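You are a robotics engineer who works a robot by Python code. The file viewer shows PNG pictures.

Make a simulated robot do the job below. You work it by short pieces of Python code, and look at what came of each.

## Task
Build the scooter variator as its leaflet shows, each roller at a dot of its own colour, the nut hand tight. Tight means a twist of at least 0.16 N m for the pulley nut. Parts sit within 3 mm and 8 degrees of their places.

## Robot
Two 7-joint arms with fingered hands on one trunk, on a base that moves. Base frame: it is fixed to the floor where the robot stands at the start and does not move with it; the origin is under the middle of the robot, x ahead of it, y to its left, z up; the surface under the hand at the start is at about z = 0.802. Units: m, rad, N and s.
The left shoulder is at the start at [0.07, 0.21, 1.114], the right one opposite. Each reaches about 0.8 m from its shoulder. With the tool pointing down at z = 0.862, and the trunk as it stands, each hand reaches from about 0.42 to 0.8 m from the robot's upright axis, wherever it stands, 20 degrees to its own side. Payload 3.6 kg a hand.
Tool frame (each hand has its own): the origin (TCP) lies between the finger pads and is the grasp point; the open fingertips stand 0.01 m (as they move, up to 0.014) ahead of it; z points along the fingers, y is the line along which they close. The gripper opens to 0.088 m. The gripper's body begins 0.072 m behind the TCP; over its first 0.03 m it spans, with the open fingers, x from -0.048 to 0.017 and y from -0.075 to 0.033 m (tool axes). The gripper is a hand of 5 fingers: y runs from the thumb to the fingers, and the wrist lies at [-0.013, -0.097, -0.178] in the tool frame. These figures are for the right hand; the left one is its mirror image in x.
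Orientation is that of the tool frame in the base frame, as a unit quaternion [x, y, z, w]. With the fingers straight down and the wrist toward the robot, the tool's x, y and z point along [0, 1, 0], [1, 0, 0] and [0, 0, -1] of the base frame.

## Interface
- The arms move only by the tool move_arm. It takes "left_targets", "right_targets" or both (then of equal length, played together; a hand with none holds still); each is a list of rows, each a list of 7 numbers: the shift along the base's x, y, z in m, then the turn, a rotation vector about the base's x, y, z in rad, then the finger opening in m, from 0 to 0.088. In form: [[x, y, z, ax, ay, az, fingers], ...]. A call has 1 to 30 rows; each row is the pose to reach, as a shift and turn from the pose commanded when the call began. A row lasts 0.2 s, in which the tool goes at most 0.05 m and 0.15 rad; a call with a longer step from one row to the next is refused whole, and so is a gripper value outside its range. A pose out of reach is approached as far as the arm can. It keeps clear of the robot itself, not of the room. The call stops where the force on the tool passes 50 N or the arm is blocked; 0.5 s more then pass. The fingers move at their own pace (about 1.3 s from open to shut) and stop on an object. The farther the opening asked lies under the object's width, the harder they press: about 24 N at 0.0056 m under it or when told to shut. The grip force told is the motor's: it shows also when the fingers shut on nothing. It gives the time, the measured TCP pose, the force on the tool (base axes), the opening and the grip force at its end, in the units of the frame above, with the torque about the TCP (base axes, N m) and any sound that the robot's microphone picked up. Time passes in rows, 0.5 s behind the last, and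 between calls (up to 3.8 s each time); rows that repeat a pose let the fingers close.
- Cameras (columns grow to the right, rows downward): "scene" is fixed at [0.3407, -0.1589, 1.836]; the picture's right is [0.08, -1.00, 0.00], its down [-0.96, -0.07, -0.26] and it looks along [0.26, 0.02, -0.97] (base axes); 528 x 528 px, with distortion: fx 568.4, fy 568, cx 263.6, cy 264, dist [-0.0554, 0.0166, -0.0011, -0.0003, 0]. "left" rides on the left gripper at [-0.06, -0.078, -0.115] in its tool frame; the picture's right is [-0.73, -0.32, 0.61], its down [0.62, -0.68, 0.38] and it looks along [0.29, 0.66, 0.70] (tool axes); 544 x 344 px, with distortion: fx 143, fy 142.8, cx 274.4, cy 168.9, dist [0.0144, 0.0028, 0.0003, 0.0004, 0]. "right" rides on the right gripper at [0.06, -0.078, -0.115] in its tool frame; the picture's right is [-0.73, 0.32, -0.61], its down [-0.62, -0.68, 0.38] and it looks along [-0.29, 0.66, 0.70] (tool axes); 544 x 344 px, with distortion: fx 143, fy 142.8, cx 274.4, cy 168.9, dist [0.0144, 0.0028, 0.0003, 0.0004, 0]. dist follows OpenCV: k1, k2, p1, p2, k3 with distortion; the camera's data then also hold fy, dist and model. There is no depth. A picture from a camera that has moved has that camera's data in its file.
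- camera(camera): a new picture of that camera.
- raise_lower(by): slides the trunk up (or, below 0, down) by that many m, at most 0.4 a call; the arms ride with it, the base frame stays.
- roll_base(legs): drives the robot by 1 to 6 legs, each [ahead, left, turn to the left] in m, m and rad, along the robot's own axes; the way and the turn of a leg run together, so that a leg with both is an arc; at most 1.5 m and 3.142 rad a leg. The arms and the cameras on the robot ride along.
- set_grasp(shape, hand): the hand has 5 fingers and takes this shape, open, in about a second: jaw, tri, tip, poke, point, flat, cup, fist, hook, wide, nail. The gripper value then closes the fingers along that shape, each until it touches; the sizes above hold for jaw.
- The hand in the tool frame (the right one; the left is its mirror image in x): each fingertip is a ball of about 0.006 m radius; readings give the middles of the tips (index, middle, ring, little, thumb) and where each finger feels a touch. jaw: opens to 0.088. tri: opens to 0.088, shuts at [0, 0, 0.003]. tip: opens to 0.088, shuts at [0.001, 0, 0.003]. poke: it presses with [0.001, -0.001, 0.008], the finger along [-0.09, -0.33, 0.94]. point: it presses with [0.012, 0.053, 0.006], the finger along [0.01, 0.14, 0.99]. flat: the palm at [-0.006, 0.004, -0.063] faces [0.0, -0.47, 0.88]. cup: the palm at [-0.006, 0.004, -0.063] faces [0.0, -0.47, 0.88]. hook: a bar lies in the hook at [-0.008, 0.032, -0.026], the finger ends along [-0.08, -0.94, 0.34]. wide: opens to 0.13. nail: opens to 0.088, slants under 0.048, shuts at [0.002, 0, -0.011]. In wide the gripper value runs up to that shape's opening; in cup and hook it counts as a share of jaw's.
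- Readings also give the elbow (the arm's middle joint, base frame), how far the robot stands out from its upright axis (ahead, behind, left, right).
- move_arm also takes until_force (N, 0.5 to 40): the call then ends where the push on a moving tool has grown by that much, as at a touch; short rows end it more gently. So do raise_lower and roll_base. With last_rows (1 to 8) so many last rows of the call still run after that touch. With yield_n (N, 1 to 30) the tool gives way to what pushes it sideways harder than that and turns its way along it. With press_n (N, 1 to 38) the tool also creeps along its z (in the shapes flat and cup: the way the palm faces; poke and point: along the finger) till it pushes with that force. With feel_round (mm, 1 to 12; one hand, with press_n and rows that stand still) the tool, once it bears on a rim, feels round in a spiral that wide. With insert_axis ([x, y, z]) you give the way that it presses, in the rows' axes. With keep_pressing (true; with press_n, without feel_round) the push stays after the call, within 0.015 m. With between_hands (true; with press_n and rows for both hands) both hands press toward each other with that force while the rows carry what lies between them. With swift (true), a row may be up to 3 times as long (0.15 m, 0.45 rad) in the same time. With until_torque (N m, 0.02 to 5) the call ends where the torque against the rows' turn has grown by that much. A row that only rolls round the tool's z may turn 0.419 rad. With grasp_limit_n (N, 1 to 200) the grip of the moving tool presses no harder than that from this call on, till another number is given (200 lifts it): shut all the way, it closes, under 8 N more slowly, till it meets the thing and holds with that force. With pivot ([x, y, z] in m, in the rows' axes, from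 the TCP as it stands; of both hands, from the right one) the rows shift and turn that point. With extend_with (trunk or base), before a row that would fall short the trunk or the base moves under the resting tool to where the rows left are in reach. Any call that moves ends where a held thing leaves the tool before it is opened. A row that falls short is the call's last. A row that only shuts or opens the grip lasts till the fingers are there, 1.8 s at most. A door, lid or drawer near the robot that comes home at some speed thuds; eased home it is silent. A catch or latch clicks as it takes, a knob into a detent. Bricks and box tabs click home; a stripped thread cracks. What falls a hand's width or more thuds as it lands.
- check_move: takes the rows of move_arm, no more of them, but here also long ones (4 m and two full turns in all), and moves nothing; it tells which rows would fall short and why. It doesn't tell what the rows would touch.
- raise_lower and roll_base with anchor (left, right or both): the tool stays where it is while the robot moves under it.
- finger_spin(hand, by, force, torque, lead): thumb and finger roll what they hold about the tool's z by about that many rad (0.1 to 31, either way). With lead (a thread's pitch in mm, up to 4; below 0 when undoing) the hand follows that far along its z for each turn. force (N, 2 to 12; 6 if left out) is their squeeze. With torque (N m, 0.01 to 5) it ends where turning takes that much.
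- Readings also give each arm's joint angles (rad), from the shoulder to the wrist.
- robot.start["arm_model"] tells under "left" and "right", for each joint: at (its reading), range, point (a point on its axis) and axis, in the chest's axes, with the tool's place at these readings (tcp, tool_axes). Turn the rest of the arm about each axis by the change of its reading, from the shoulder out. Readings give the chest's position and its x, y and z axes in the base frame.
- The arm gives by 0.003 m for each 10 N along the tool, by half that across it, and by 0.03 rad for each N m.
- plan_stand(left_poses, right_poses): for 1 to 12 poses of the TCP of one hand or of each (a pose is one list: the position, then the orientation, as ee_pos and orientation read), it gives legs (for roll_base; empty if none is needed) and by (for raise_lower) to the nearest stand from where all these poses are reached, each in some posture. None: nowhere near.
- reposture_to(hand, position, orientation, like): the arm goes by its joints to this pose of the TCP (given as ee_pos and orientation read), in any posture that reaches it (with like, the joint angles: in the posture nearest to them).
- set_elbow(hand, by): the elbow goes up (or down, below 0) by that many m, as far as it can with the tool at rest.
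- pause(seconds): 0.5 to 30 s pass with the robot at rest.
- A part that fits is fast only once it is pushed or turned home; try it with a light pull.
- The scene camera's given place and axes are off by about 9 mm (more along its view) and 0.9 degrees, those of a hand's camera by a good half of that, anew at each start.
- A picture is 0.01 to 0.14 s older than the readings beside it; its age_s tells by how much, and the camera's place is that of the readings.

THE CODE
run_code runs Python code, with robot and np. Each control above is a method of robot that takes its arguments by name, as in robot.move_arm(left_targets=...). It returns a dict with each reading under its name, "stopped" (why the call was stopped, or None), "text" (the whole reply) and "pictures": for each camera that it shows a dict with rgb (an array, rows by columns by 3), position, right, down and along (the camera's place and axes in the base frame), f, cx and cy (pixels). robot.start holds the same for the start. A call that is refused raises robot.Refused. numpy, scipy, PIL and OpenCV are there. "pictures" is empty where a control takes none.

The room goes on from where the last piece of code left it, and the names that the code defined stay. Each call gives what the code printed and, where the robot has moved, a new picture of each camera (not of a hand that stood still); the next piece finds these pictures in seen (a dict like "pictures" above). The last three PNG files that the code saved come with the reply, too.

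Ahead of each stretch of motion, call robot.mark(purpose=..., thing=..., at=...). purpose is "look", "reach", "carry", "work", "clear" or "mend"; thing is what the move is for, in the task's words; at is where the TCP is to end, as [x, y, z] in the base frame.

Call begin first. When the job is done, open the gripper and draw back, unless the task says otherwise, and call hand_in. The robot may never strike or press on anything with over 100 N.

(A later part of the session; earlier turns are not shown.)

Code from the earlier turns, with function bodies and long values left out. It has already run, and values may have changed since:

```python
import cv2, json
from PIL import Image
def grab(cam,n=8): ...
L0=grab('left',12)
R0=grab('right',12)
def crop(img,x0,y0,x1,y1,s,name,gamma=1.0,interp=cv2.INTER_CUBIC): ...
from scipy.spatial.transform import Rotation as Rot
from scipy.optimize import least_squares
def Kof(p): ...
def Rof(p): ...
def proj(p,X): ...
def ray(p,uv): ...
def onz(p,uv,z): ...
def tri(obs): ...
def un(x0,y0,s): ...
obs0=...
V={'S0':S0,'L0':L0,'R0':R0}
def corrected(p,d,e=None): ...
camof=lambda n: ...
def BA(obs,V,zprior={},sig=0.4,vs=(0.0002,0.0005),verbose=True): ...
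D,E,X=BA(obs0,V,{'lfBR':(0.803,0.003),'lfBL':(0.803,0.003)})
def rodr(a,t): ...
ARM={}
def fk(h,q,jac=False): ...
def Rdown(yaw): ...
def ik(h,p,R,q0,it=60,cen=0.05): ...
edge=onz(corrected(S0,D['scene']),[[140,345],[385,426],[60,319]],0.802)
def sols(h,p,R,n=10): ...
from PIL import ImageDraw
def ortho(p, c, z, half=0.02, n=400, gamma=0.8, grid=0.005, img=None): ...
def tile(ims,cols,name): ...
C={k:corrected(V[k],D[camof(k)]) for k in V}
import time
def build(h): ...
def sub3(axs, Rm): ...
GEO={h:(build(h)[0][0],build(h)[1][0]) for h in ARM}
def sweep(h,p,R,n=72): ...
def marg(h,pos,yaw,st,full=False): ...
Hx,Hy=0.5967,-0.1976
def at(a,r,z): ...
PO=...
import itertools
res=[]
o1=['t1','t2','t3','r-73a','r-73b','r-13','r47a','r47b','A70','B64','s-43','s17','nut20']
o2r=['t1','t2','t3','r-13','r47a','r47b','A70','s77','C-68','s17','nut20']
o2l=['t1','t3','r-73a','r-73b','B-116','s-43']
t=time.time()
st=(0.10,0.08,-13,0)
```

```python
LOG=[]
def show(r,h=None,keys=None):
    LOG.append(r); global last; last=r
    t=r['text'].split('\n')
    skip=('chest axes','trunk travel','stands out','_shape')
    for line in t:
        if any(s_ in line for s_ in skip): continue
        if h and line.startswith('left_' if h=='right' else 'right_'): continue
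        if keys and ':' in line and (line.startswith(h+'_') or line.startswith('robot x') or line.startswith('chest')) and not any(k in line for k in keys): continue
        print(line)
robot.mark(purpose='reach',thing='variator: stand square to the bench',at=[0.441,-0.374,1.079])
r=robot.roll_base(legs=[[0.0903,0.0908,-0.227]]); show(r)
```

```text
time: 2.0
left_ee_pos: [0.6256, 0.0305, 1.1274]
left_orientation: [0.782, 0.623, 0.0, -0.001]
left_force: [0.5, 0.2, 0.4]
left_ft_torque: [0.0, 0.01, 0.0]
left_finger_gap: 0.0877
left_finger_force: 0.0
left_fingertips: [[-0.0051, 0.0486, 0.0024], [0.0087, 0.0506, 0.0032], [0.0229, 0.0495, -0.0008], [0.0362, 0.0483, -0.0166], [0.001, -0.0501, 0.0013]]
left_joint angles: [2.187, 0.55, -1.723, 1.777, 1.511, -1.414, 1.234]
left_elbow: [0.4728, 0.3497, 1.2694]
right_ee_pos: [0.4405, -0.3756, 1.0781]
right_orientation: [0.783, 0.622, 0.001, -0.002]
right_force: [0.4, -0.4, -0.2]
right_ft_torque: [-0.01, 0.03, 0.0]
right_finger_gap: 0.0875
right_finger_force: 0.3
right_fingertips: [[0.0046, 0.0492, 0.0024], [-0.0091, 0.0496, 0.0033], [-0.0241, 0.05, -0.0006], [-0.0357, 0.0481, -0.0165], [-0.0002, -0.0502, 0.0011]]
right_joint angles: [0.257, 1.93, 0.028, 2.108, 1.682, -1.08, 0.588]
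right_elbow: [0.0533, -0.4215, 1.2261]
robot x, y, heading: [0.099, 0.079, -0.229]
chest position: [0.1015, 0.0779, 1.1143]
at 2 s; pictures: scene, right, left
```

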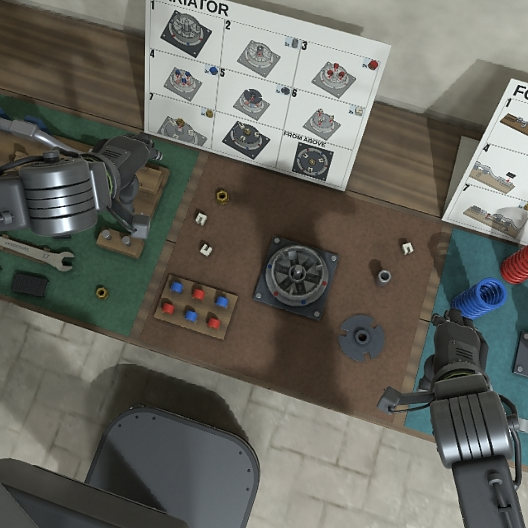

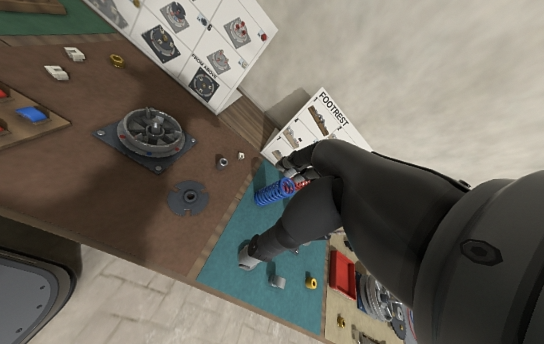

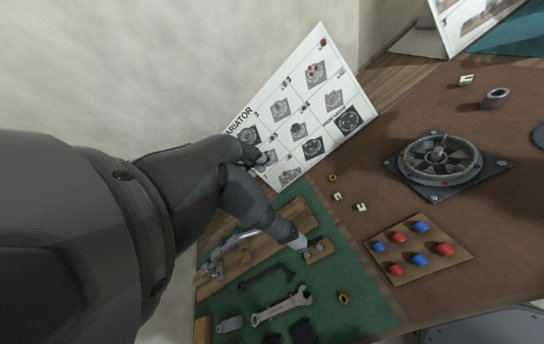

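```python
V['L1']=grab('left',10); V['R1']=grab('right',10)
def chestT(r=None):
    r=r or last; return np.array(r['chest position']),np.array(r['chest axes']).T
def fkw(h,q,r=None):
    c,Rc=chestT(r); p,R,J,Pn=fk(h,q,True); return c+Rc@p,Rc@R,(c+Pn@Rc.T)
ST=(0.1005,0.0785,-13.1,0)
q0=np.array(last['right_joint angles'])
print(fkw('right',q0)[0],last['right_ee_pos'])
for yaw in [0,15,30]:
    mg,q1,el=marg('right',[0.606,-0.356,0.885],yaw,ST,True); print(yaw,mg,q1,el)
    for t in np.linspace(0,1,6):
        p,R,Pn=fkw('right',q0+(q1-q0)*t); print('  ',p,R[:,2],Pn[3])
```

```text
[ 0.4388 -0.3745  1.0812] [0.4405, -0.3756, 1.0781]
0 0.6286756507350408 [ 1.597   1.0748 -1.7761  1.6178  1.3121 -0.785   0.4418] [ 0.2276 -0.4289  1.1151]
   [ 0.4388 -0.3745  1.0812] [ 0.0011  0.0015 -1.    ] [ 0.0559 -0.4208  1.2268]
   [ 0.4498 -0.416   1.0369] [ 0.071   0.1402 -0.9876] [ 0.0515 -0.4364  1.1697]
   [ 0.4793 -0.4214  0.9812] [ 0.0942  0.2367 -0.967 ] [ 0.0755 -0.4459  1.1209]
   [ 0.5224 -0.3991  0.9311] [ 0.0704  0.2629 -0.9623] [ 0.1207 -0.4484  1.0917]
   [ 0.5674 -0.3687  0.8964] [ 0.0255  0.1899 -0.9815] [ 0.1761 -0.4431  1.0887]
   [ 0.6071 -0.3556  0.8824] [-0.0013  0.0016 -1.    ] [ 0.2291 -0.4294  1.1129]
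15 0.6702901447414709 [ 1.6783  1.056  -1.8953  1.5215  1.6771 -0.6997 -0.0627] [ 0.232  -0.4271  1.1262]
   [ 0.4388 -0.3745  1.0812] [ 0.0011  0.0015 -1.    ] [ 0.0559 -0.4208  1.2268]
   [ 0.4491 -0.4117  1.0351] [ 0.0612  0.1643 -0.9845] [ 0.0513 -0.4367  1.168 ]
   [ 0.4801 -0.4122  0.9787] [ 0.0797  0.2758 -0.9579] [ 0.0771 -0.4462  1.1188]
   [ 0.5243 -0.3863  0.9287] [ 0.0534  0.303  -0.9515] [ 0.1249 -0.4484  1.0916]
   [ 0.5688 -0.3577  0.8943] [ 0.0119  0.2162 -0.9763] [ 0.1818 -0.4423  1.0932]
   [ 0.6071 -0.3556  0.8824] [-0.0013  0.0016 -1.    ] [ 0.2335 -0.4275  1.1239]
30 0.6265794248765437 [ 1.6299  1.0249 -1.8361  1.394   1.9744 -0.7871 -0.5605] [ 0.2414 -0.4233  1.1198]
   [ 0.4388 -0.3745  1.0812] [ 0.0011  0.0015 -1.    ] [ 0.0559 -0.4208  1.2268]
   [ 0.4462 -0.4113  1.0346] [ 0.0352  0.169  -0.985 ] [ 0.0526 -0.4372  1.1667]
   [ 0.4754 -0.4118  0.9777] [ 0.0419  0.2827 -0.9583] [ 0.0798 -0.4466  1.1163]
   [ 0.5191 -0.3867  0.9273] [ 0.0166  0.3079 -0.9513] [ 0.1294 -0.448   1.0878]
   [ 0.5651 -0.3587  0.893 ] [-0.0121  0.2179 -0.9759] [ 0.1884 -0.4405  1.0882]
   [ 0.6071 -0.3556  0.8824] [-0.0013  0.0016 -1.    ] [ 0.243  -0.4237  1.1175]
at 2 s; pictures: none, as the robot has not moved
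```

```python
def quat(yaw): return Rot.from_matrix(Rdown(yaw)).as_quat().tolist()
robot.mark(purpose='reach',thing='sleeve',at=[0.606,-0.356,0.828])
r=robot.set_grasp(shape='tri',hand='right'); show(r,'right',['fingertips','gap'])
mg,q1,el=marg('right',[0.606,-0.356,0.885],10,ST,True)
r=robot.reposture_to(hand='right',position=[0.606,-0.356,0.885],orientation=quat(10),like=q1.tolist()); show(r,'right')
V['R2']=grab('right',10)
crop(V['R2']['f32'],0,0,400,344,3.5,'a.png',0.75)
```

```text
time: 2.9
right_finger_gap: 0.0862
right_fingertips: [[0.0069, 0.0482, 0.0019], [-0.0071, 0.0499, 0.003], [-0.0207, -0.0064, -0.0422], [-0.0312, -0.0068, -0.0459], [-0.0002, -0.0502, 0.0011]]
time: 6.3
right_ee_pos: [0.605, -0.3562, 0.8846]
right_orientation: [0.644, 0.765, 0.001, -0.002]
right_force: [0.3, 0.7, 0.1]
right_ft_torque: [0.02, 0.0, 0.03]
right_finger_gap: 0.0862
right_finger_force: 0.1
right_fingertips: [[0.0069, 0.0482, 0.0019], [-0.0071, 0.0499, 0.003], [-0.0206, -0.0053, -0.0463], [-0.0312, -0.0073, -0.0521], [-0.0002, -0.0502, 0.0011]]
right_joint angles: [1.506, 1.096, -1.646, 1.581, 1.468, -0.794, 0.12]
right_elbow: [0.2216, -0.4295, 1.1034]
robot x, y, heading: [0.099, 0.079, -0.229]
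chest position: [0.1019, 0.078, 1.1173]
at 6 s; pictures: scene, right, a.png
```

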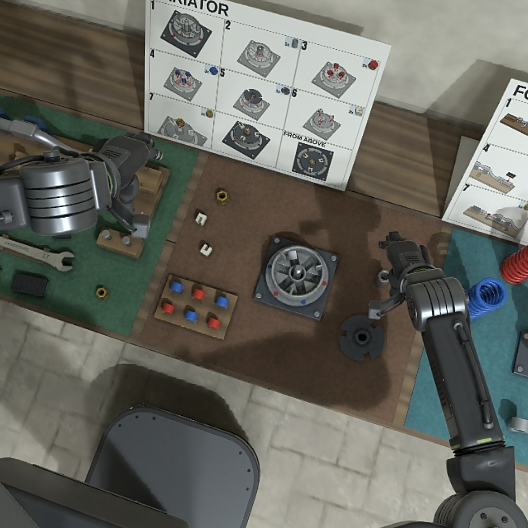

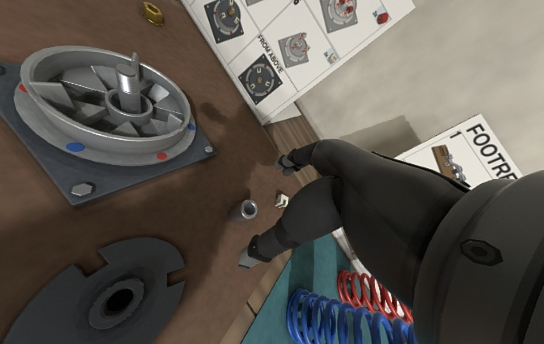

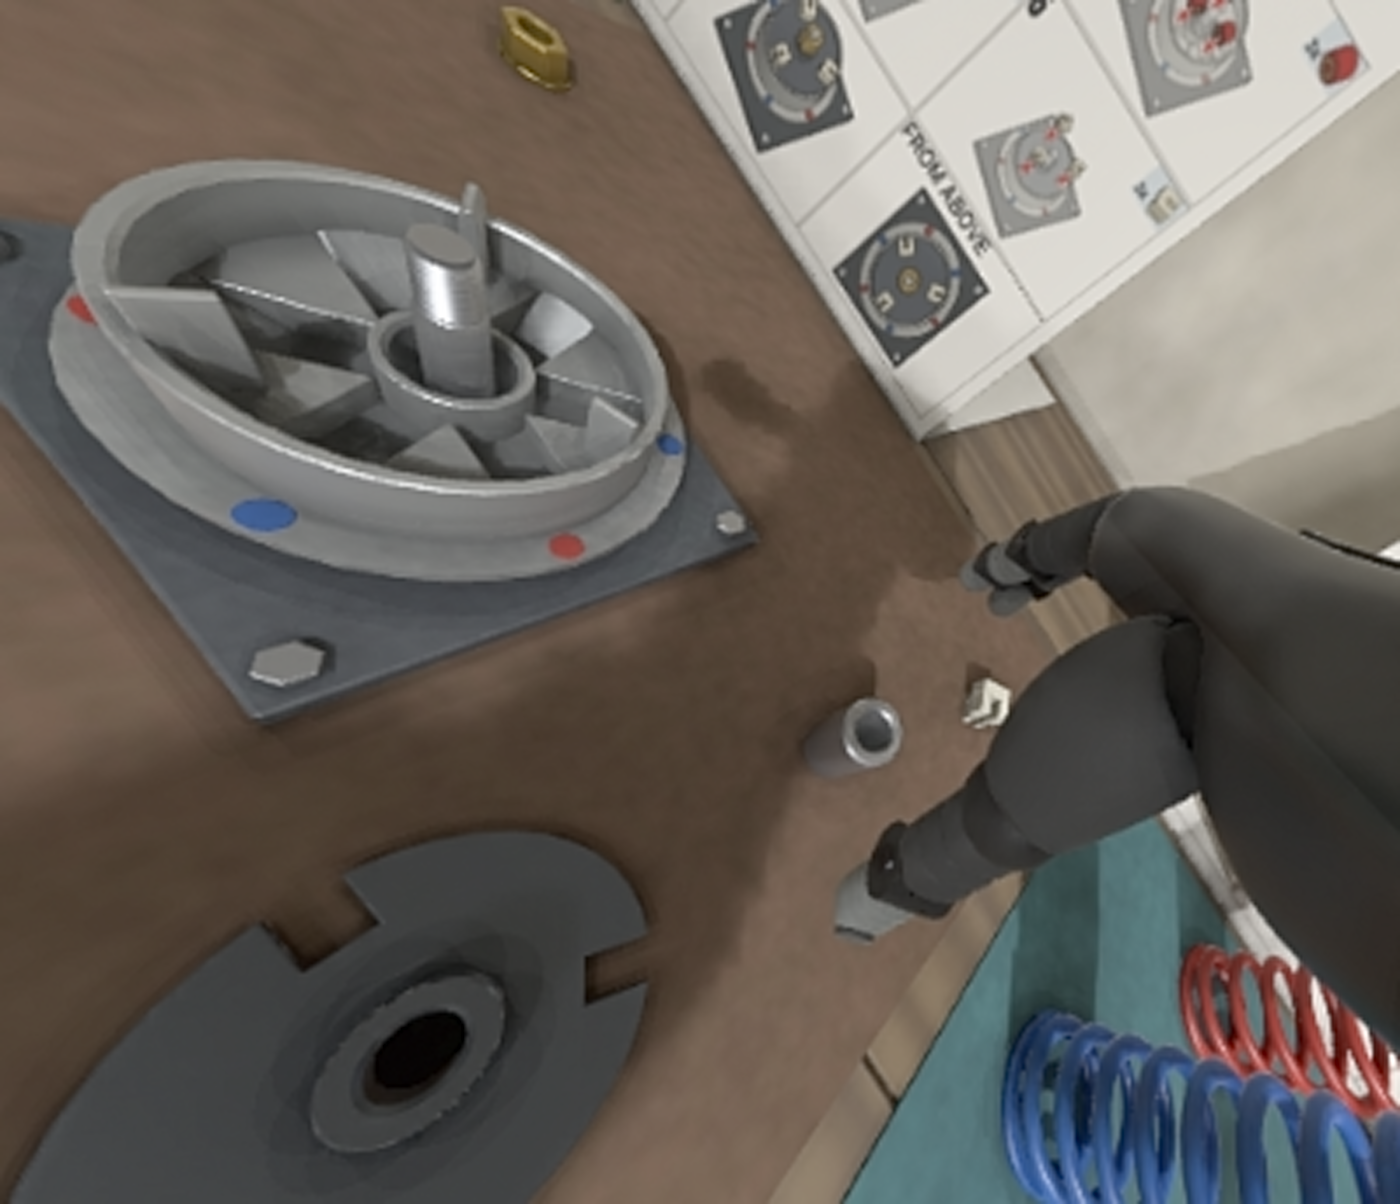

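```python
from scipy import ndimage as ndi
def CV(k): return corrected(V[k],D[camof(k)],E.get(k))
def patch(p,Xc,e1,e2,half,n):
    u=(np.arange(n)-(n-1)/2)*(2*half/n)
    G=Xc[None,None]+u[None,:,None]*e1+u[:,None,None]*e2
    Xr=(G.reshape(-1,3)-p['position'])@Rof(p)
    if (Xr[:,2]<0.01).any() or (np.hypot(Xr[:,0],Xr[:,1])/Xr[:,2]).max()>2.3: return None
    uv=proj(p,G.reshape(-1,3)).astype(np.float32).reshape(n,n,2); h,w=p['f32'].shape[:2]
    if uv.min()<0 or uv[...,0].max()>w-1 or uv[...,1].max()>h-1: return None
    return cv2.remap(p['f32'],uv[...,0],uv[...,1],cv2.INTER_CUBIC)
def peak(cc):
    j,i=np.unravel_index(np.argmax(cc),cc.shape)
    if min(i,j)==0 or i==cc.shape[1]-1 or j==cc.shape[0]-1: return None
    dx=(cc[j,i-1]-cc[j,i+1])/(2*(cc[j,i-1]-2*cc[j,i]+cc[j,i+1])); dy=(cc[j-1,i]-cc[j+1,i])/(2*(cc[j-1,i]-2*cc[j,i]+cc[j+1,i]))
    return i+dx-(cc.shape[1]-1)/2,j+dy-(cc.shape[0]-1)/2,cc[j,i]
EY=np.array([0,-1.,0]);EX=np.array([-1.,0,0])
def chan(a,kind):
    s_=a.sum(2)+10
    if kind=='red': return (a[...,0]-(a[...,1]+a[...,2])/2)/s_
    if kind=='blue': return (a[...,2]-(a[...,1]+a[...,0])/2)/s_
    if kind=='dark': return -a.mean(2)
    return a.mean(2)
def disc(p,Xc,rad,kind,search=0.004,rim=0.002):
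    res=0.0002; nt=int((rad+rim)/res)*2+1; n=nt+2*int(search/res)
    a=patch(p,np.array(Xc),EY,EX,n*res/2,n)
    if a is None: return None
    u=(np.arange(nt)-(nt-1)/2)*res; rr=np.hypot(u[:,None],u[None]); m=(rr<=rad+rim)
    T=np.clip((rad-rr)/0.0008+0.5,0,1); T=(T-T[m].mean())*m
    c=chan(a,kind).astype(np.float32); cc=cv2.matchTemplate(c,T.astype(np.float32),cv2.TM_CCORR)
    pk=peak(cc)
    if pk is None: return None
    c0=ndi.shift(c,(-pk[1],-pk[0]),order=1)[(n-nt)//2:(n+nt)//2,(n-nt)//2:(n+nt)//2]
    ncc=np.corrcoef(c0[m],T[m])[0,1]
    Xn=Xc+pk[0]*res*EY+pk[1]*res*EX
    return proj(p,Xn)[0],ncc,Xn
# housing landmarks
for k,a in (('dFar',17),('dFR',317)): X[k]=np.array(at(a,0.0525,0.824))
FE={'bTL':(0.005,'gray'),'bTR':(0.005,'gray'),'bBL':(0.005,'gray'),'bBR':(0.005,'gray'),'dL':(0.004,'blue'),'dF':(0.004,'blue'),'dFR':(0.004,'blue'),'dFL':(0.004,'red'),'dR':(0.004,'red'),'dFar':(0.004,'red')}
X['dR'][2]=0.824
def sheet(views,names,fn='a.png',half=0.011,n=130):
    ims=[]
    for v in views:
        p=CV(v)
        for k in names:
            a=patch(p,X[k],EY,EX,half,n); im=Image.new('RGB',(n,n)) if a is None else Image.fromarray((255*(np.clip(a,0,255)/255)**0.75).astype(np.uint8))
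            d=ImageDraw.Draw(im); d.text((2,2),v+' '+k,fill=(255,255,0)); d.ellipse([n/2-1.5,n/2-1.5,n/2+.5,n/2+.5],fill=(0,255,0))
            if k in FE and a is not None:
                o=disc(p,X[k],*FE[k])
                if o is not None:
                    dd=(o[2]-X[k])/(2*half/n); x=n/2-dd[1]-.5;y=n/2-dd[0]-.5; rr=FE[k][0]/(2*half/n); d.ellipse([x-rr,y-rr,x+rr,y+rr],outline=(255,0,255)); d.text((2,n-12),'%.2f'%o[1],fill=(255,255,0))
            ims.append(im)
    tile(ims,len(names),fn)
sheet(['S0','L0','L1','R0','R1','R2'],list(FE))
```

```text
at 6 s; pictures: a.png
```

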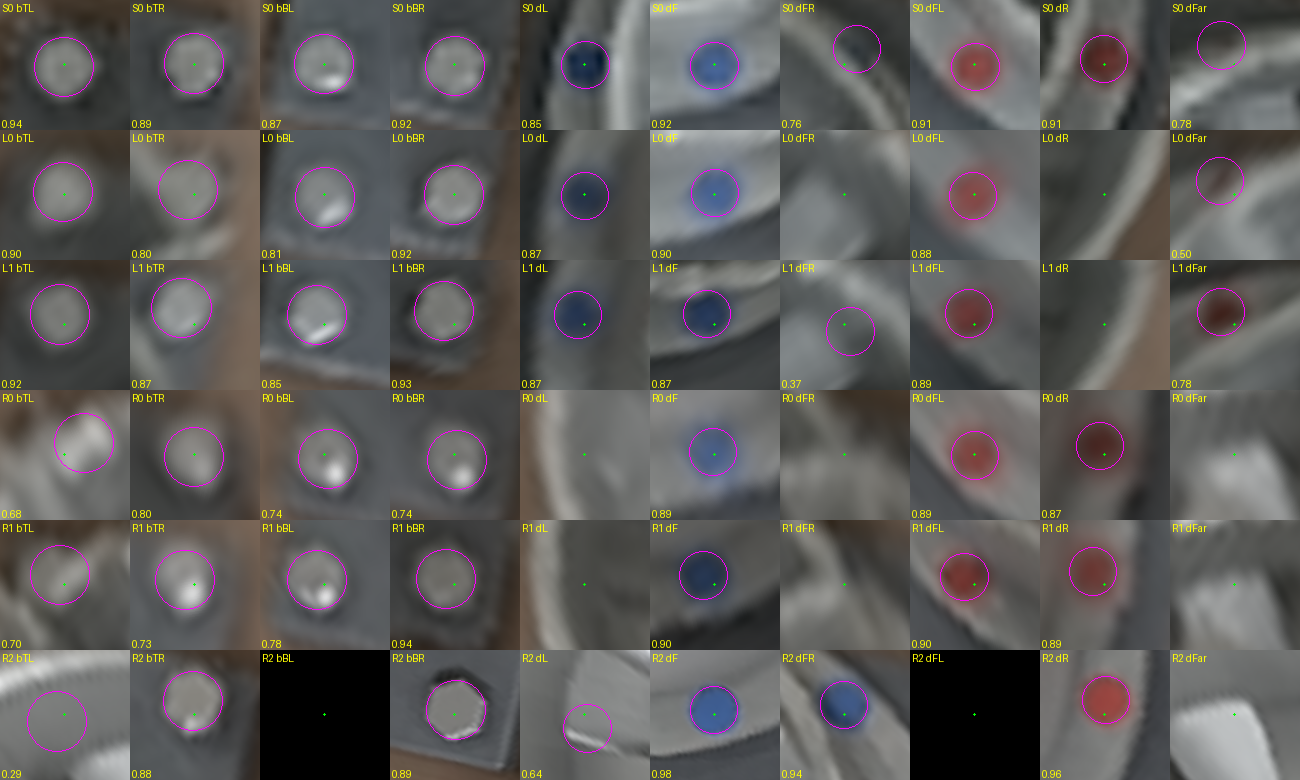

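```python
E={}
OB={}
use={'S0':'bTL bTR bBL bBR dL dF dFL dR','L0':'bTL bBL bBR dL dF dFL','L1':'bTL bTR bBL bBR dL dF dFL','R0':'bTR bBL bBR dF dFL dR','R1':'bTR bBL bBR dF dFL dR','R2':'bTR bBR dF dFR dR'}
def adddiscs(v,names):
    for k in names.split():
        o=disc(CV(v),X[k],*FE[k])
        if o is not None: OB.setdefault(k,{})[v]=o[0]
for v,nm in use.items(): adddiscs(v,nm)
# leaflet patches
e1=X['lfBR']-X['lfBL']; e1[2]=0; e1/=np.linalg.norm(e1); e2=X['lfBR']-X['lfTR']; e2-=e1*(e2@e1); e2/=np.linalg.norm(e2); nl=np.cross(e1,e2)
PT={}
cs=CV('S0')
for i,uv in enumerate([(187,33),(258,58),(335,77),(183,82),(250,103),(322,124),(182,128),(246,139),(313,161),(372,64),(343,111),(283,90),(212,70),(207,113),(292,42),(303,139)]):
    d=ray(cs,uv)[0]; t=((X['lfBR']-cs['position'])@nl)/(d@nl); k='lf%d'%i; X[k]=cs['position']+d*t; PT[k]=(e1,e2,0.032 if i<9 else 0.02)
def pmatch(k,v,ref='S0',search=0.008,thr=0.75):
    a1,a2,half=PT[k]; res=half/40; nt=81; n=nt+2*int(search/res)
    cr=CV(ref); d=ray(cr,OB[k][ref])[0]; nn=np.cross(a1,a2); Xc=cr['position']+d*(((X[k]-cr['position'])@nn)/(d@nn))
    T=patch(cr,Xc,a1,a2,nt*res/2,nt); p=CV(v); A=patch(p,Xc,a1,a2,n*res/2,n)
    if T is None or A is None: return None
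    f=lambda a:(lambda g:ndi.gaussian_filter(g,0.0015/res)-ndi.gaussian_filter(g,0.008/res))(np.log(a.mean(2).clip(1)+40)).astype(np.float32)
    Tb=patch(cr,Xc,a1,a2,n*res/2,n); T=f(T) if Tb is None else f(Tb)[(n-nt)//2:(n+nt)//2,(n-nt)//2:(n+nt)//2]
    pk=peak(cv2.matchTemplate(f(A),T,cv2.TM_CCOEFF_NORMED))
    if pk is None or pk[2]<thr: return None
    return proj(p,Xc+pk[0]*res*a1+pk[1]*res*a2)[0],pk[2]
for k in PT: OB[k]={'S0':proj(cs,X[k])[0]}
def addpatches(v,thr=0.8):
    got=[]
    for k in PT:
        o=pmatch(k,v,thr=thr)
        if o is not None: OB[k][v]=o[0]; got.append(k)
    return got
for v in ['L0','L1','R0','R1','R2']: print(v,addpatches(v))
# rollers as colour blobs
ROL={'r00':'blue','r01':'red','r02':'blue','r10':'red','r11':'blue','r12':'red'}
def blob(p,Xc,kind,rad=0.02):
    d=Xc-p['position']; d/=np.linalg.norm(d); a1=np.cross(d,[0.3,0.5,0.1]); a1/=np.linalg.norm(a1); a2=np.cross(d,a1); n=161
    a=patch(p,Xc,a1,a2,rad,n)
    if a is None: return None
    c=chan(a,kind); bg=np.median(np.r_[c[0],c[-1],c[:,0],c[:,-1]]); fg=np.median(c[70:90,70:90]); m=c>(bg+fg)/2
    lab,_=ndi.label(m); m=ndi.binary_fill_holes(lab==lab[80,80]); j,i=ndi.center_of_mass(m); res=2*rad/n
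    return proj(p,Xc+(i-80)*res*a1+(j-80)*res*a2)[0]
for k in ROL:
    for v in ['S0','L0','L1','R0']:
        o=blob(CV(v),X[k],ROL[k])
        if o is not None: OB.setdefault(k,{})[v]=o
FE['sleeve']=(0.0105,'gray')
OB['sleeve']={k:np.array(v) for k,v in obs0['sleeve'].items()}; OB['sleeve']['R2']=np.array(un(0,0,3.5)(872,733))
OB['nut']={k:np.array(v) for k,v in obs0['nut'].items()}; OB['nut']['R2']=np.array(un(0,0,3.5)(533,30))
OB['lfBR']={k:np.array(v) for k,v in obs0['lfBR'].items()}; OB['lfBR']['R2']=np.array(un(0,0,3.5)(921,438))
OLD={'L0','R0'}
from scipy.sparse import lil_matrix
def BA2(vs=(0.0005,0.0015),sig=0.25,verbose=1,zprior={}):
    global D,E
    names=[k for k in OB if len(OB[k])>=2]; views=sorted({c for k in names for c in OB[k] if c[0]!='S'}); nv=len(views)
    x0=np.r_[D['scene'],D['left'],D['right'],np.zeros(3),np.zeros(6*nv),np.array([X[k] for k in names]).ravel()]
    byv={}
    for i,k in enumerate(names):
        for c,uv in OB[k].items(): byv.setdefault(c,[]).append((i,uv))
    byv={c:([i for i,_ in l_],np.array([u for _,u in l_])) for c,l_ in byv.items()}
    def unpack(x):
        Dd=dict(scene=x[0:6],left=x[6:12],right=x[12:18]); od=x[18:21]; Ee={}
        for i,v in enumerate(views):
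            e=x[21+6*i:27+6*i].copy()
            if v in OLD: e[:2]+=od[:2]+od[2]*np.array([-V[v]['position'][1],V[v]['position'][0]]); e[5]+=od[2]
            Ee[v]=e
        return Dd,Ee,x[21+6*nv:].reshape(-1,3),od
    def f(x,det=False):
        Dd,Ee,XX,od=unpack(x); out=[];dd={}
        for c,(idx,uv) in byv.items():
            e=proj(corrected(V[c],Dd[camof(c)],Ee.get(c)),XX[idx])-uv; out.append(e.ravel()/sig); dd[c]={names[i]:np.round(ee,2) for i,ee in zip(idx,e)}
        if det: return dd
        out+=[x[:18]/np.array([.006]*3+[.01]*3+([.0035]*3+[.006]*3)*2),od/0.004,x[21:21+6*nv]/np.tile([vs[0]]*3+[vs[1]]*3,nv)]
        for k,(z,sz) in zprior.items(): out.append([(XX[names.index(k),2]-z)/sz])
        return np.concatenate(out)
    so=least_squares(f,x0,x_scale=1e-3,loss='soft_l1',f_scale=1.5,max_nfev=40)
    D,E,XX,od=unpack(so.x); dd=f(so.x,True); sd=np.sqrt(np.diag(np.linalg.inv(so.jac.T@so.jac))); sD,_,sX,_=unpack(sd)
    X.update(dict(zip(names,XX)))
    if verbose:
        for k in D: print(k,(D[k]*1000).round(1),'+-',(sD[k]*1000).round(1))
        print('odo',od,'cost',so.cost)
        for c in list(dd)[-verbose*8:]: print(c,len(dd[c]),'rms',np.sqrt(np.mean(np.square(list(dd[c].values())))).round(2),(E[c]*1000).round(1) if c in E else '',{k:tuple(map(float,v)) for k,v in dd[c].items() if np.abs(v).max()>0.8})
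        for k,x,sx in zip(names,XX,sX):
            if not k.startswith('lf') or k=='lfBR': print(k,x,(sx*1000).round(1),end='; ')
BA2()
```

```text
L0 ['lf0', 'lf1', 'lf2', 'lf3', 'lf4', 'lf5', 'lf6', 'lf7', 'lf8', 'lf10', 'lf11', 'lf12', 'lf13', 'lf14', 'lf15']
L1 ['lf0', 'lf1', 'lf2', 'lf4', 'lf5', 'lf6', 'lf7', 'lf8', 'lf9', 'lf10', 'lf11', 'lf12', 'lf13', 'lf14', 'lf15']
R0 ['lf2', 'lf4', 'lf5', 'lf6', 'lf7', 'lf8', 'lf9', 'lf10', 'lf11', 'lf13', 'lf14', 'lf15']
R1 ['lf2', 'lf5', 'lf7', 'lf8', 'lf9', 'lf10', 'lf15']
R2 ['lf5', 'lf8', 'lf10', 'lf15']
scene [  1.7   2.1   2.4   6.7  -3.5 -11.6] +- [3.7 4.2 3.7 4.2 3.5 4.4]
left [-1.   1.5 -1.7  3.   5.2  0.6] +- [2.4 2.2 2.6 3.8 3.9 3.9]
right [ 3.1 -4.2  8.5 -6.6  3.5  2.3] +- [2.3 2.8 3.3 4.2 3.4 3.8]
odo [ 0.0019 -0.0001 -0.0005] cost 27.987425323676103
S0 33 rms 0.1  {}
L0 30 rms 0.1 [ 2.  -0.4 -0.5  0.4  0.2 -0.1] {}
L1 28 rms 0.08 [-0.2  0.1  0.6 -0.7  0.  -0.7] {}
R0 26 rms 0.12 [ 1.6 -0.3  0.1  0.6  0.7 -0.6] {}
R1 13 rms 0.08 [ 0.1 -0.3 -0.1 -1.2 -0.1 -0.4] {}
R2 11 rms 0.1 [ 0.   0.2 -0.   0.3 -0.3  0.2] {}
bTL [ 0.6676 -0.1558  0.8143] [2.7 2.4 4.1]; bTR [ 0.6423 -0.2644  0.8139] [2.8 2.6 3.9]; bBL [ 0.5582 -0.1313  0.8142] [2.4 2.2 3.9]; bBR [ 0.5339 -0.2398  0.8138] [2.5 2.5 3.9]; dL [ 0.6119 -0.1472  0.828 ] [2.5 2.3 4.1]; dF [ 0.551  -0.2132  0.8272] [2.5 2.4 3.8]; dFL [ 0.5625 -0.1623  0.8274] [2.4 2.3 3.9]; dR [ 0.5895 -0.2485  0.8269] [2.6 2.5 4. ]; r00 [0.5598 0.0185 0.8229] [2.3 2.1 4. ]; r01 [ 0.5509 -0.0223  0.8211] [2.3 2.1 4. ]; r02 [ 0.5403 -0.0667  0.8221] [2.3 2.1 4. ]; r10 [0.5198 0.0292 0.8229] [2.3 2.  4.6]; r11 [ 0.5094 -0.0136  0.8225] [2.3 2.1 4. ]; r12 [ 0.5002 -0.0557  0.821 ] [2.3 2.1 4. ]; sleeve [ 0.6093 -0.356   0.8374] [2.8 2.8 3.9]; nut [ 0.7462 -0.044   0.8186] [2.7 2.4 3.7];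 lfBR [ 0.7823 -0.279   0.8064] [3.2 2.8 3.9];
at 6 s; pictures: none, as the robot has not moved
```

```python
# nominal mounts, to get the tool pose from a picture's camera pose
def mountR(h):
    sg=1 if h=='right' else -1
    R=np.array([[-0.7267,0.3216*sg,-0.607*sg],[-0.6227*sg,-0.6813,0.3845],[-0.2898*sg,0.6575,0.6955]]).T
    u,s_,vt=np.linalg.svd(R); return u@vt
MT={'right':np.array([0.06,-0.078,-0.115]),'left':np.array([-0.06,-0.078,-0.115])}
def toolof(p,h):
    Rt=Rof(p)@mountR(h).T; return p['position']-Rt@MT[h],Rt
def yawof(R): return np.degrees(np.arctan2(R[1,1],R[0,1]))
for v in ['L0','L1','R0','R1','R2']:
    t,R=toolof(V[v],camof(v)); print(v,t,R[:,2],yawof(R))
def overlay(v,curves,box,s,gamma=0.7,cam=None):
    p=cam or CV(v); im=crop(V[v]['f32'],*box,s,None,gamma); d=ImageDraw.Draw(im)
    for pts,col in curves:
        uv=(proj(p,pts)-np.array(box[:2])+0.5)*s-0.5
        for u in uv: d.ellipse([u[0]-0.8,u[1]-0.8,u[0]+0.8,u[1]+0.8],fill=col)
    return im
def circ(c,r,n=40,a1=np.array([1.,0,0]),a2=np.array([0,1.,0])):
    t=np.linspace(0,2*np.pi,n,endpoint=False); return np.array(c)+r*(np.outer(np.cos(t),a1)+np.outer(np.sin(t),a2))
def ball(p,c,r=0.006):
    d=c-p['position']; d/=np.linalg.norm(d); a1=np.cross(d,[0.3,0.5,0.1]); a1/=np.linalg.norm(a1); return circ(c,r,30,a1,np.cross(d,a1))
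def tips(v,ft,idx=(0,1,4),col=(0,255,0),cam=None):
    t,R=toolof(V[v],camof(v)); p=cam or CV(v); return [(ball(p,t+R@np.array(ft[i])),col) for i in idx]
ft=last['right_fingertips']; fl=last['left_fingertips']
ims=[overlay('R2',tips('R2',ft),(225,140,315,280),6),overlay('R2',tips('R2',ft,col=(255,0,0)),(225,140,315,280),6,cam=V['R2']),
     overlay('L1',tips('L1',fl),(230,130,320,270),6)]
tile(ims,3,'a.png')
```

```text
L0 [0.5225 0.0719 1.1275] [-0.0021  0.001  -1.    ] 0.05678857856511855
L1 [0.6259 0.0321 1.1263] [-0.0015  0.0027 -1.    ] -12.968161402068805
R0 [ 0.4351 -0.3664  1.0787] [-0.0017 -0.0002 -1.    ] 0.06357231078672718
R1 [ 0.4416 -0.3737  1.0791] [-0.0029  0.0013 -1.    ] -13.060236464898587
R2 [ 0.6063 -0.3552  0.8849] [-0.0027  0.0028 -1.    ] 9.971066770748179
at 6 s; pictures: a.png
```

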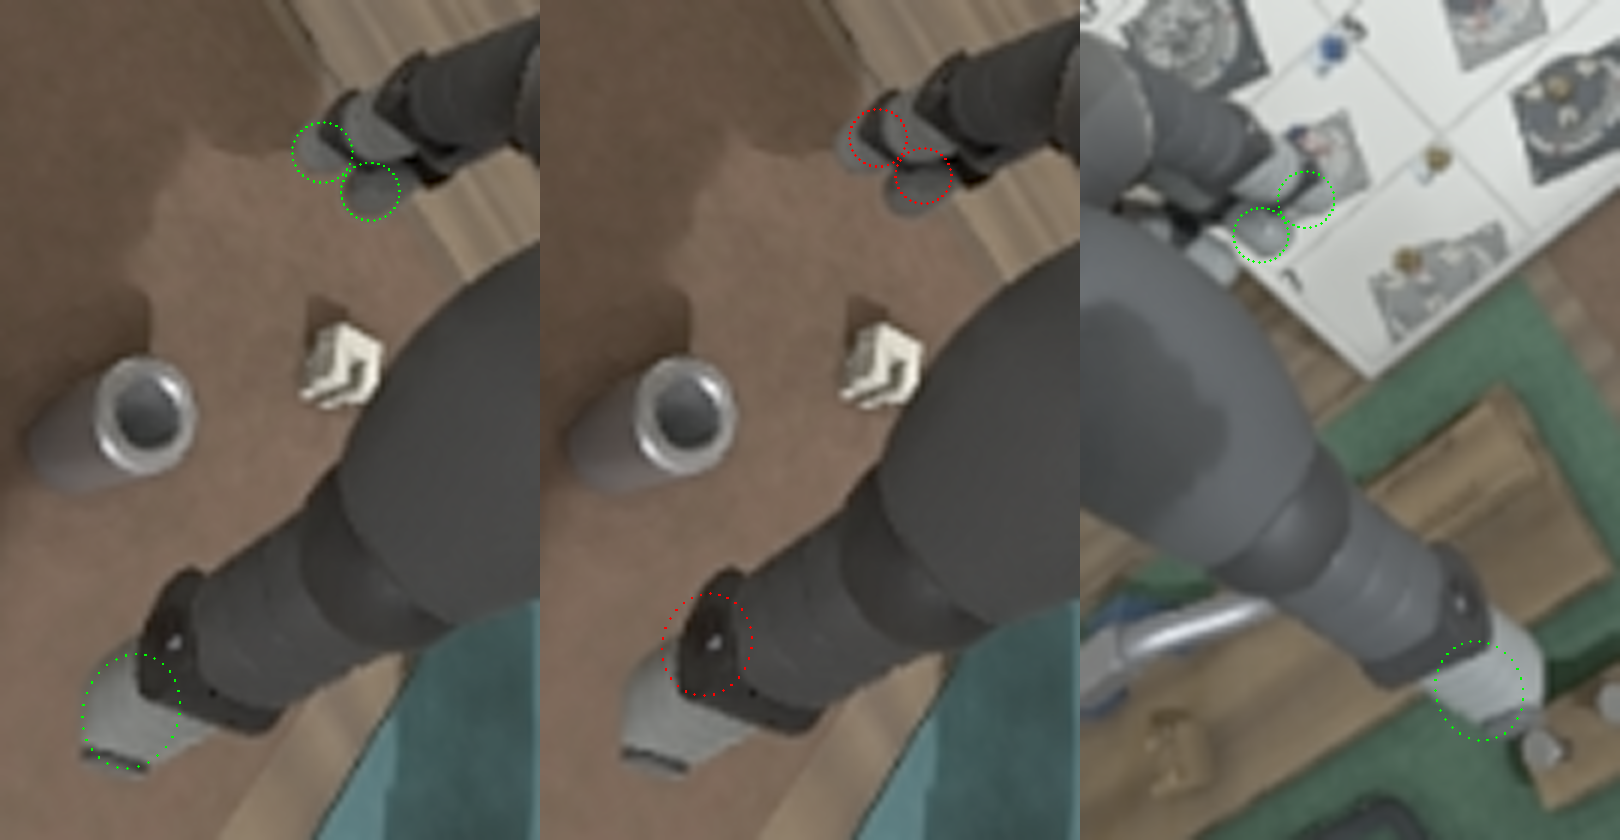

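```python
cs=CV('S0')
tp={'t_matBL':(141,336),'t_matTL':(209,153),'t_seamL':(173,243),'t_grnTR':(197,148),'t_matTR':(441,222),'t_matBR':(389,420),'t_seamR':(424,318),'t_grnBR':(132,334),'t_bluTL':(453,226)}
ims=[]
for k,uv in tp.items():
    X[k]=onz(cs,uv,0.805)[0]
for v in ['S0','L0','L1','R0','R1','R2']:
    for k in tp:
        a=patch(CV(v),X[k],EY,EX,0.02,150); im=Image.new('RGB',(150,150)) if a is None else Image.fromarray((255*(np.clip(a,0,255)/255)**0.7).astype(np.uint8))
        d=ImageDraw.Draw(im); d.text((2,2),v+' '+k,fill=(255,255,0)); d.ellipse([73,73,76,76],fill=(0,255,0)); ims.append(im)
tile(ims,len(tp),'a.png')
f0=robot.start['right_fingertips']; f1=robot.start['left_fingertips']
ims=[overlay('R2',tips('R2',ft),(268,145,308,185),12,0.6),overlay('R2',tips('R2',ft),(230,235,270,275),12,0.6),
overlay('R0',tips('R0',f0,(0,1,2,4)),(268,145,308,185),12,0.6),overlay('R1',tips('R1',f0),(230,235,270,275),12,0.6),
overlay('L0',tips('L0',f1,(0,1,2,4)),(241,140,281,180),12,0.6).transpose(Image.FLIP_LEFT_RIGHT),overlay('L0',tips('L0',f1),(279,225,319,265),12,0.6).transpose(Image.FLIP_LEFT_RIGHT)]
tile([ims[i] for i in (0,2,4,1,3,5)],3,'b.png')
```

```text
at 6 s; pictures: a.png, b.png
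```

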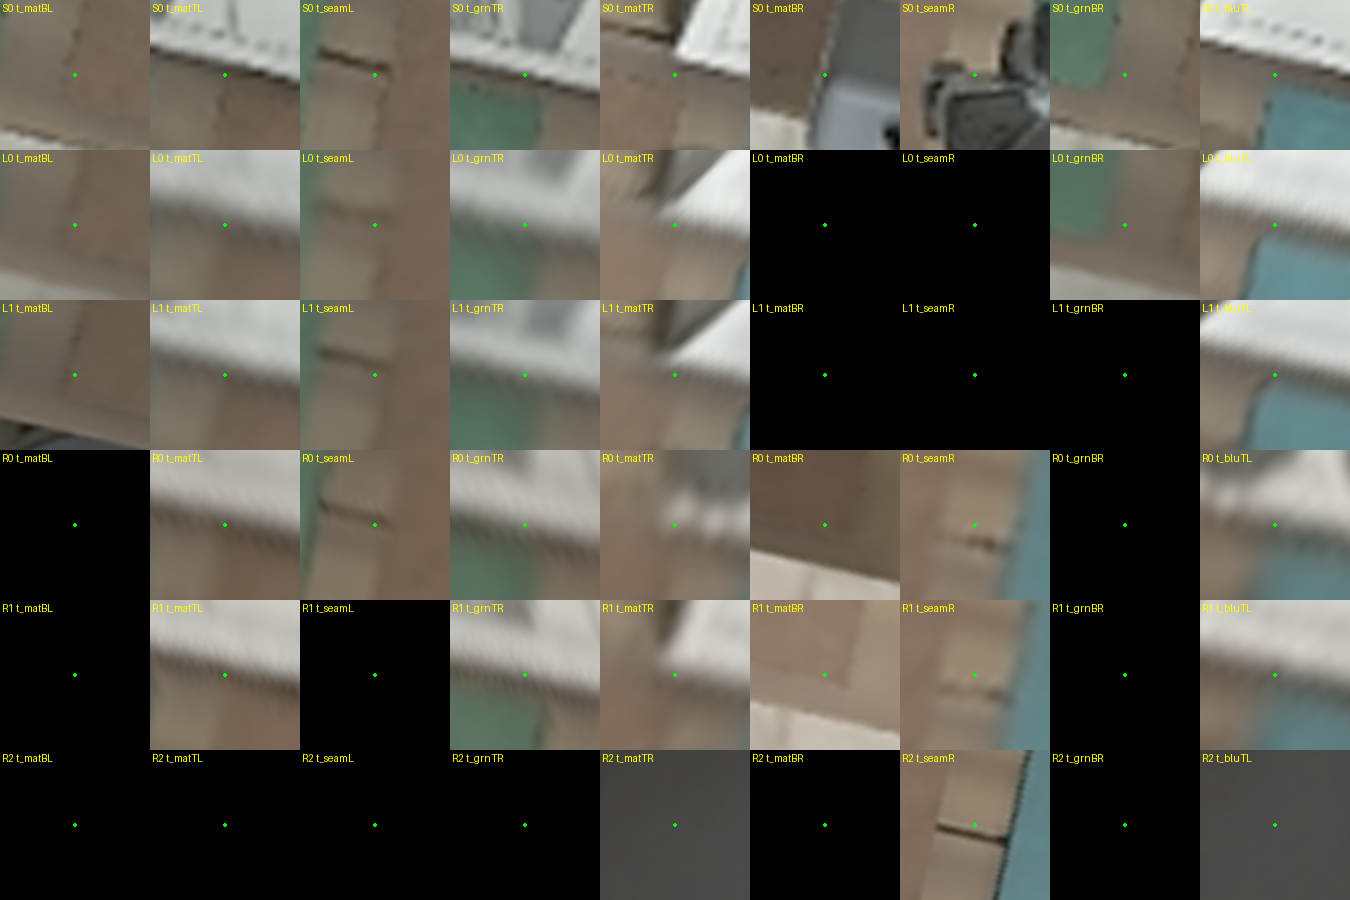

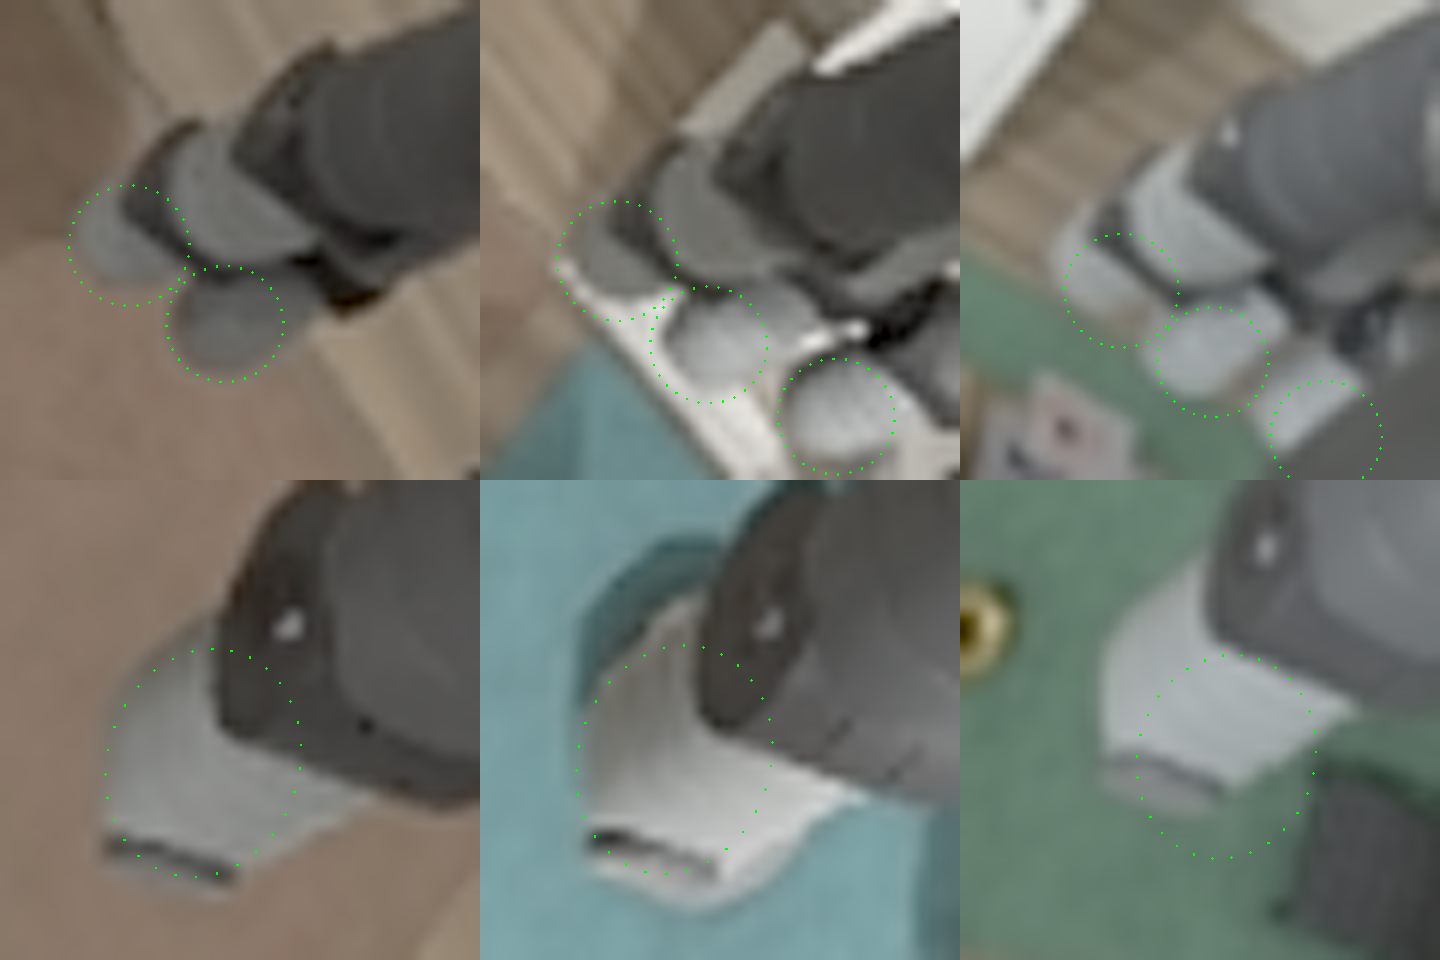

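```python
def pick(v,k,px,py,half=0.02,n=150):
    res=2*half/n; return proj(CV(v),X[k]+(px-(n-1)/2)*res*EY+(py-(n-1)/2)*res*EX)[0]
OB['t_seamL']={'S0':pick('S0','t_seamL',54,61),'L0':pick('L0','t_seamL',54,62),'L1':pick('L1','t_seamL',52,59),'R0':pick('R0','t_seamL',55,64)}
OB['t_seamR']={'R0':pick('R0','t_seamR',73,93),'R1':pick('R1','t_seamR',70,92),'R2':pick('R2','t_seamR',71,85)}
HF=[] # (tool point prior for the right hand, sigma, uv right, uv left)
ur=un(268,145,12); ur2=un(230,235,12); ul=un(241,140,12); ul2=un(279,225,12)
HF.append((np.array([-0.009,0.05,0.003]),0.001,ur(240,338),ul(479-245,345)))
HF.append((np.array([0.0,-0.05,0.001])+np.array([0,-0.004,0.005]),0.003,ur2(110,360),ul2(331,280)))
HF.append((np.array([0.006,-0.05,-0.01]),0.004,ur2(290,142),ul2(173,67)))
HB=[('right',np.array([-0.0071,0.0499,0.003]),ur(228,320),0.7),('right',np.array([0.0069,0.0482,0.0019]),ur(130,238),0.9),('right',np.array([0,-0.0502,0.001]),ur2(190,280),1.5)]
def toolcam(h):
    p=dict(V['R0' if h=='right' else 'L0']); p['position']=MT[h].copy(); p['right'],p['down'],p['along']=mountR(h).T; return p
ZP={'t_seamL':(0.802,0.001),'t_seamR':(0.802,0.001)}
def BA2(vs=(0.0005,0.001),sig=0.2,verbose=1,showX=True):
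    global D,E
    names=[k for k in OB if len(OB[k])>=2]; views=sorted({c for k in names for c in OB[k] if c[0]!='S'},key=lambda s:int(s[1:])); nv=len(views); nh=3*len(HF)
    x0=np.r_[D['scene'],D['left'],D['right'],np.zeros(3),np.zeros(6*nv),np.zeros(nh),np.array([X[k] for k in names]).ravel()]
    byv={}
    for i,k in enumerate(names):
        for c,uv in OB[k].items(): byv.setdefault(c,[]).append((i,uv))
    byv={c:([i for i,_ in l_],np.array([u for _,u in l_])) for c,l_ in byv.items()}
    R_={c:Rof(V[c]) for c in byv}; tc={h:toolcam(h) for h in MT}
    def unpack(x):
        Dd=dict(scene=x[0:6],left=x[6:12],right=x[12:18]); od=x[18:21]; Ee={}
        for i,v in enumerate(views):
            e=x[21+6*i:27+6*i].copy()
            if v in OLD: e[:2]+=od[:2]+od[2]*np.array([-V[v]['position'][1],V[v]['position'][0]]); e[5]+=od[2]
            Ee[v]=e
        return Dd,Ee,x[21+6*nv+nh:].reshape(-1,3),od
    def f(x,det=False):
        Dd,Ee,XX,od=unpack(x); out=[];dd={}
        for c,(idx,uv) in byv.items():
            e=proj(corrected(V[c],Dd[camof(c)],Ee.get(c)),XX[idx])-uv; out.append(e.ravel()/sig)
            if det: dd[c]={names[i]:np.round(ee,2) for i,ee in zip(idx,e)}
        if det: return dd
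        out+=[x[:18]/np.array([.006]*3+[.01]*3+([.0035,.0035,.006]+[.006]*3)*2),od/0.004,x[21:21+6*nv]/np.tile([vs[0]]*3+[vs[1]]*3,nv)]
        cc={h:corrected(tc[h],Dd[h]) for h in MT}
        for j,(pp,sg,uR,uL) in enumerate(HF):
            d=x[21+6*nv+3*j:24+6*nv+3*j]; out+=[d/sg,(proj(cc['right'],pp+d)[0]-uR)/0.5,(proj(cc['left'],(pp+d)*[-1,1,1])[0]-uL)/0.5]
        for h,pp,uv,sg in HB: out.append((proj(cc[h],pp)[0]-uv)/sg)
        for k,(z,sz) in ZP.items(): out.append([(XX[names.index(k),2]-z)/sz])
        return np.concatenate(out)
    so=least_squares(f,x0,x_scale=1e-3,loss='soft_l1',f_scale=1.5,max_nfev=25,ftol=1e-4)
    D,E,XX,od=unpack(so.x); dd=f(so.x,True); sd=np.sqrt(np.diag(np.linalg.inv(so.jac.T@so.jac))); sD,_,sX,_=unpack(sd)
    X.update(dict(zip(names,XX)))
    if verbose:
        for k in D: print(k,(D[k]*1000).round(1),'+-',(sD[k]*1000).round(1))
        print('odo',od,'cost',so.cost)
        for c in views[-8:]: print(c,len(dd[c]),'rms',np.sqrt(np.mean(np.square(list(dd[c].values())))).round(2),(E[c]*1000).round(1),{k:tuple(map(float,v)) for k,v in dd[c].items() if np.abs(v).max()>0.7})
        if showX:
            for k,x,sx in zip(names,XX,sX):
                if not k.startswith('lf') or k=='lfBR': print(k,x,(sx*1000).round(1),end='; ')
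t=time.time(); BA2(); print(time.time()-t)
```

```text
scene [ -0.1   2.2   0.7   7.   -2.7 -13. ] +- [2.6 3.5 1.9 3.5 2.6 2.1]
left [-2.6  3.5 -1.2  3.8  6.5 -1.4] +- [0.7 0.8 1.2 2.8 2.5 1.9]
right [ 2.3 -4.5  8.5 -6.   4.8  1.1] +- [0.6 0.7 1.1 2.5 2.4 2. ]
odo [ 0.0017 -0.0001 -0.0003] cost 47.39808526851993
L0 31 rms 0.1 [ 2.1 -0.4 -0.8  0.3  0.1  0.1] {}
R0 28 rms 0.13 [ 1.3 -0.1  0.2  0.4  0.6 -0.3] {}
R1 14 rms 0.1 [-0.1 -0.3  0.1 -0.7 -0.1  0.1] {}
L1 29 rms 0.08 [-0.2 -0.   0.5 -0.6 -0.  -0.4] {}
R2 12 rms 0.09 [ 0.3  0.4 -0.2  0.2 -0.3 -0.1] {}
bTL [ 0.6681 -0.1547  0.8133] [1.2 0.7 1.7]; bTR [ 0.6428 -0.2636  0.8131] [1.1 0.7 1.1]; bBL [ 0.5584 -0.1302  0.8129] [1.  0.6 1.1]; bBR [ 0.5341 -0.239   0.8129] [1.  0.7 1. ]; dL [ 0.6123 -0.1461  0.8268] [1.1 0.7 1.5]; dF [ 0.5512 -0.2123  0.8263] [1.  0.6 1. ]; dFL [ 0.5628 -0.1613  0.8262] [1.  0.6 1. ]; dR [ 0.5897 -0.2477  0.8262] [1.  0.7 1.3]; r00 [0.5599 0.02   0.8212] [1.1 0.7 1.2]; r01 [ 0.5511 -0.0209  0.8195] [1.1 0.7 1.2]; r02 [ 0.5404 -0.0654  0.8206] [1.1 0.7 1.2]; r10 [0.5197 0.0308 0.8211] [1.2 0.7 2.1]; r11 [ 0.5094 -0.0122  0.8208] [1.1 0.7 1.2]; r12 [ 0.5002 -0.0544  0.8195] [1.1 0.7 1.2]; sleeve [ 0.6096 -0.3553  0.8369] [1.1 0.8 1.2]; nut [ 0.7469 -0.0425  0.8174] [1.3 0.8 1.1]; lfBR [ 0.7833 -0.2782  0.8056] [1.4 0.8 1.3]; t_seamL [0.6515 0.0468 0.8026] [1.2 0.9 0.9]; t_seamR [ 0.5418 -0.4387  0.8014] [1.1 0.9 0.9]; 5.911810398101807
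at 6 s; pictures: none, as the robot has not moved
```

```python
Hc=np.mean([X[k] for k in ['bTL','bTR','bBL','bBR']],0)[:2]; print(Hc)
def gridcrop(v,box,s,gamma=0.7,step=10):
    im=crop(V[v]['f32'],*box,s,None,gamma); d=ImageDraw.Draw(im)
    for x in range(-(-box[0]//step)*step,box[2],step):
        X_=(x-box[0]+.5)*s-.5; d.line([X_,0,X_,6],fill=(255,255,0)); d.text((X_+2,6),str(x),fill=(255,255,0))
    for y in range(-(-box[1]//step)*step,box[3],step):
        Y_=(y-box[1]+.5)*s-.5; d.line([0,Y_,6,Y_],fill=(255,255,0)); d.text((8,Y_-5),str(y),fill=(255,255,0))
    return im
gridcrop('R2',(10,35,205,175),8).save('a.png')
gridcrop('R2',(222,188,298,228),18).save('b.png')
gridcrop('R2',(0,230,195,344),8,0.5).save('c.png')
```

```text
[ 0.6008 -0.1969]
at 6 s; pictures: a.png, b.png, c.png
```

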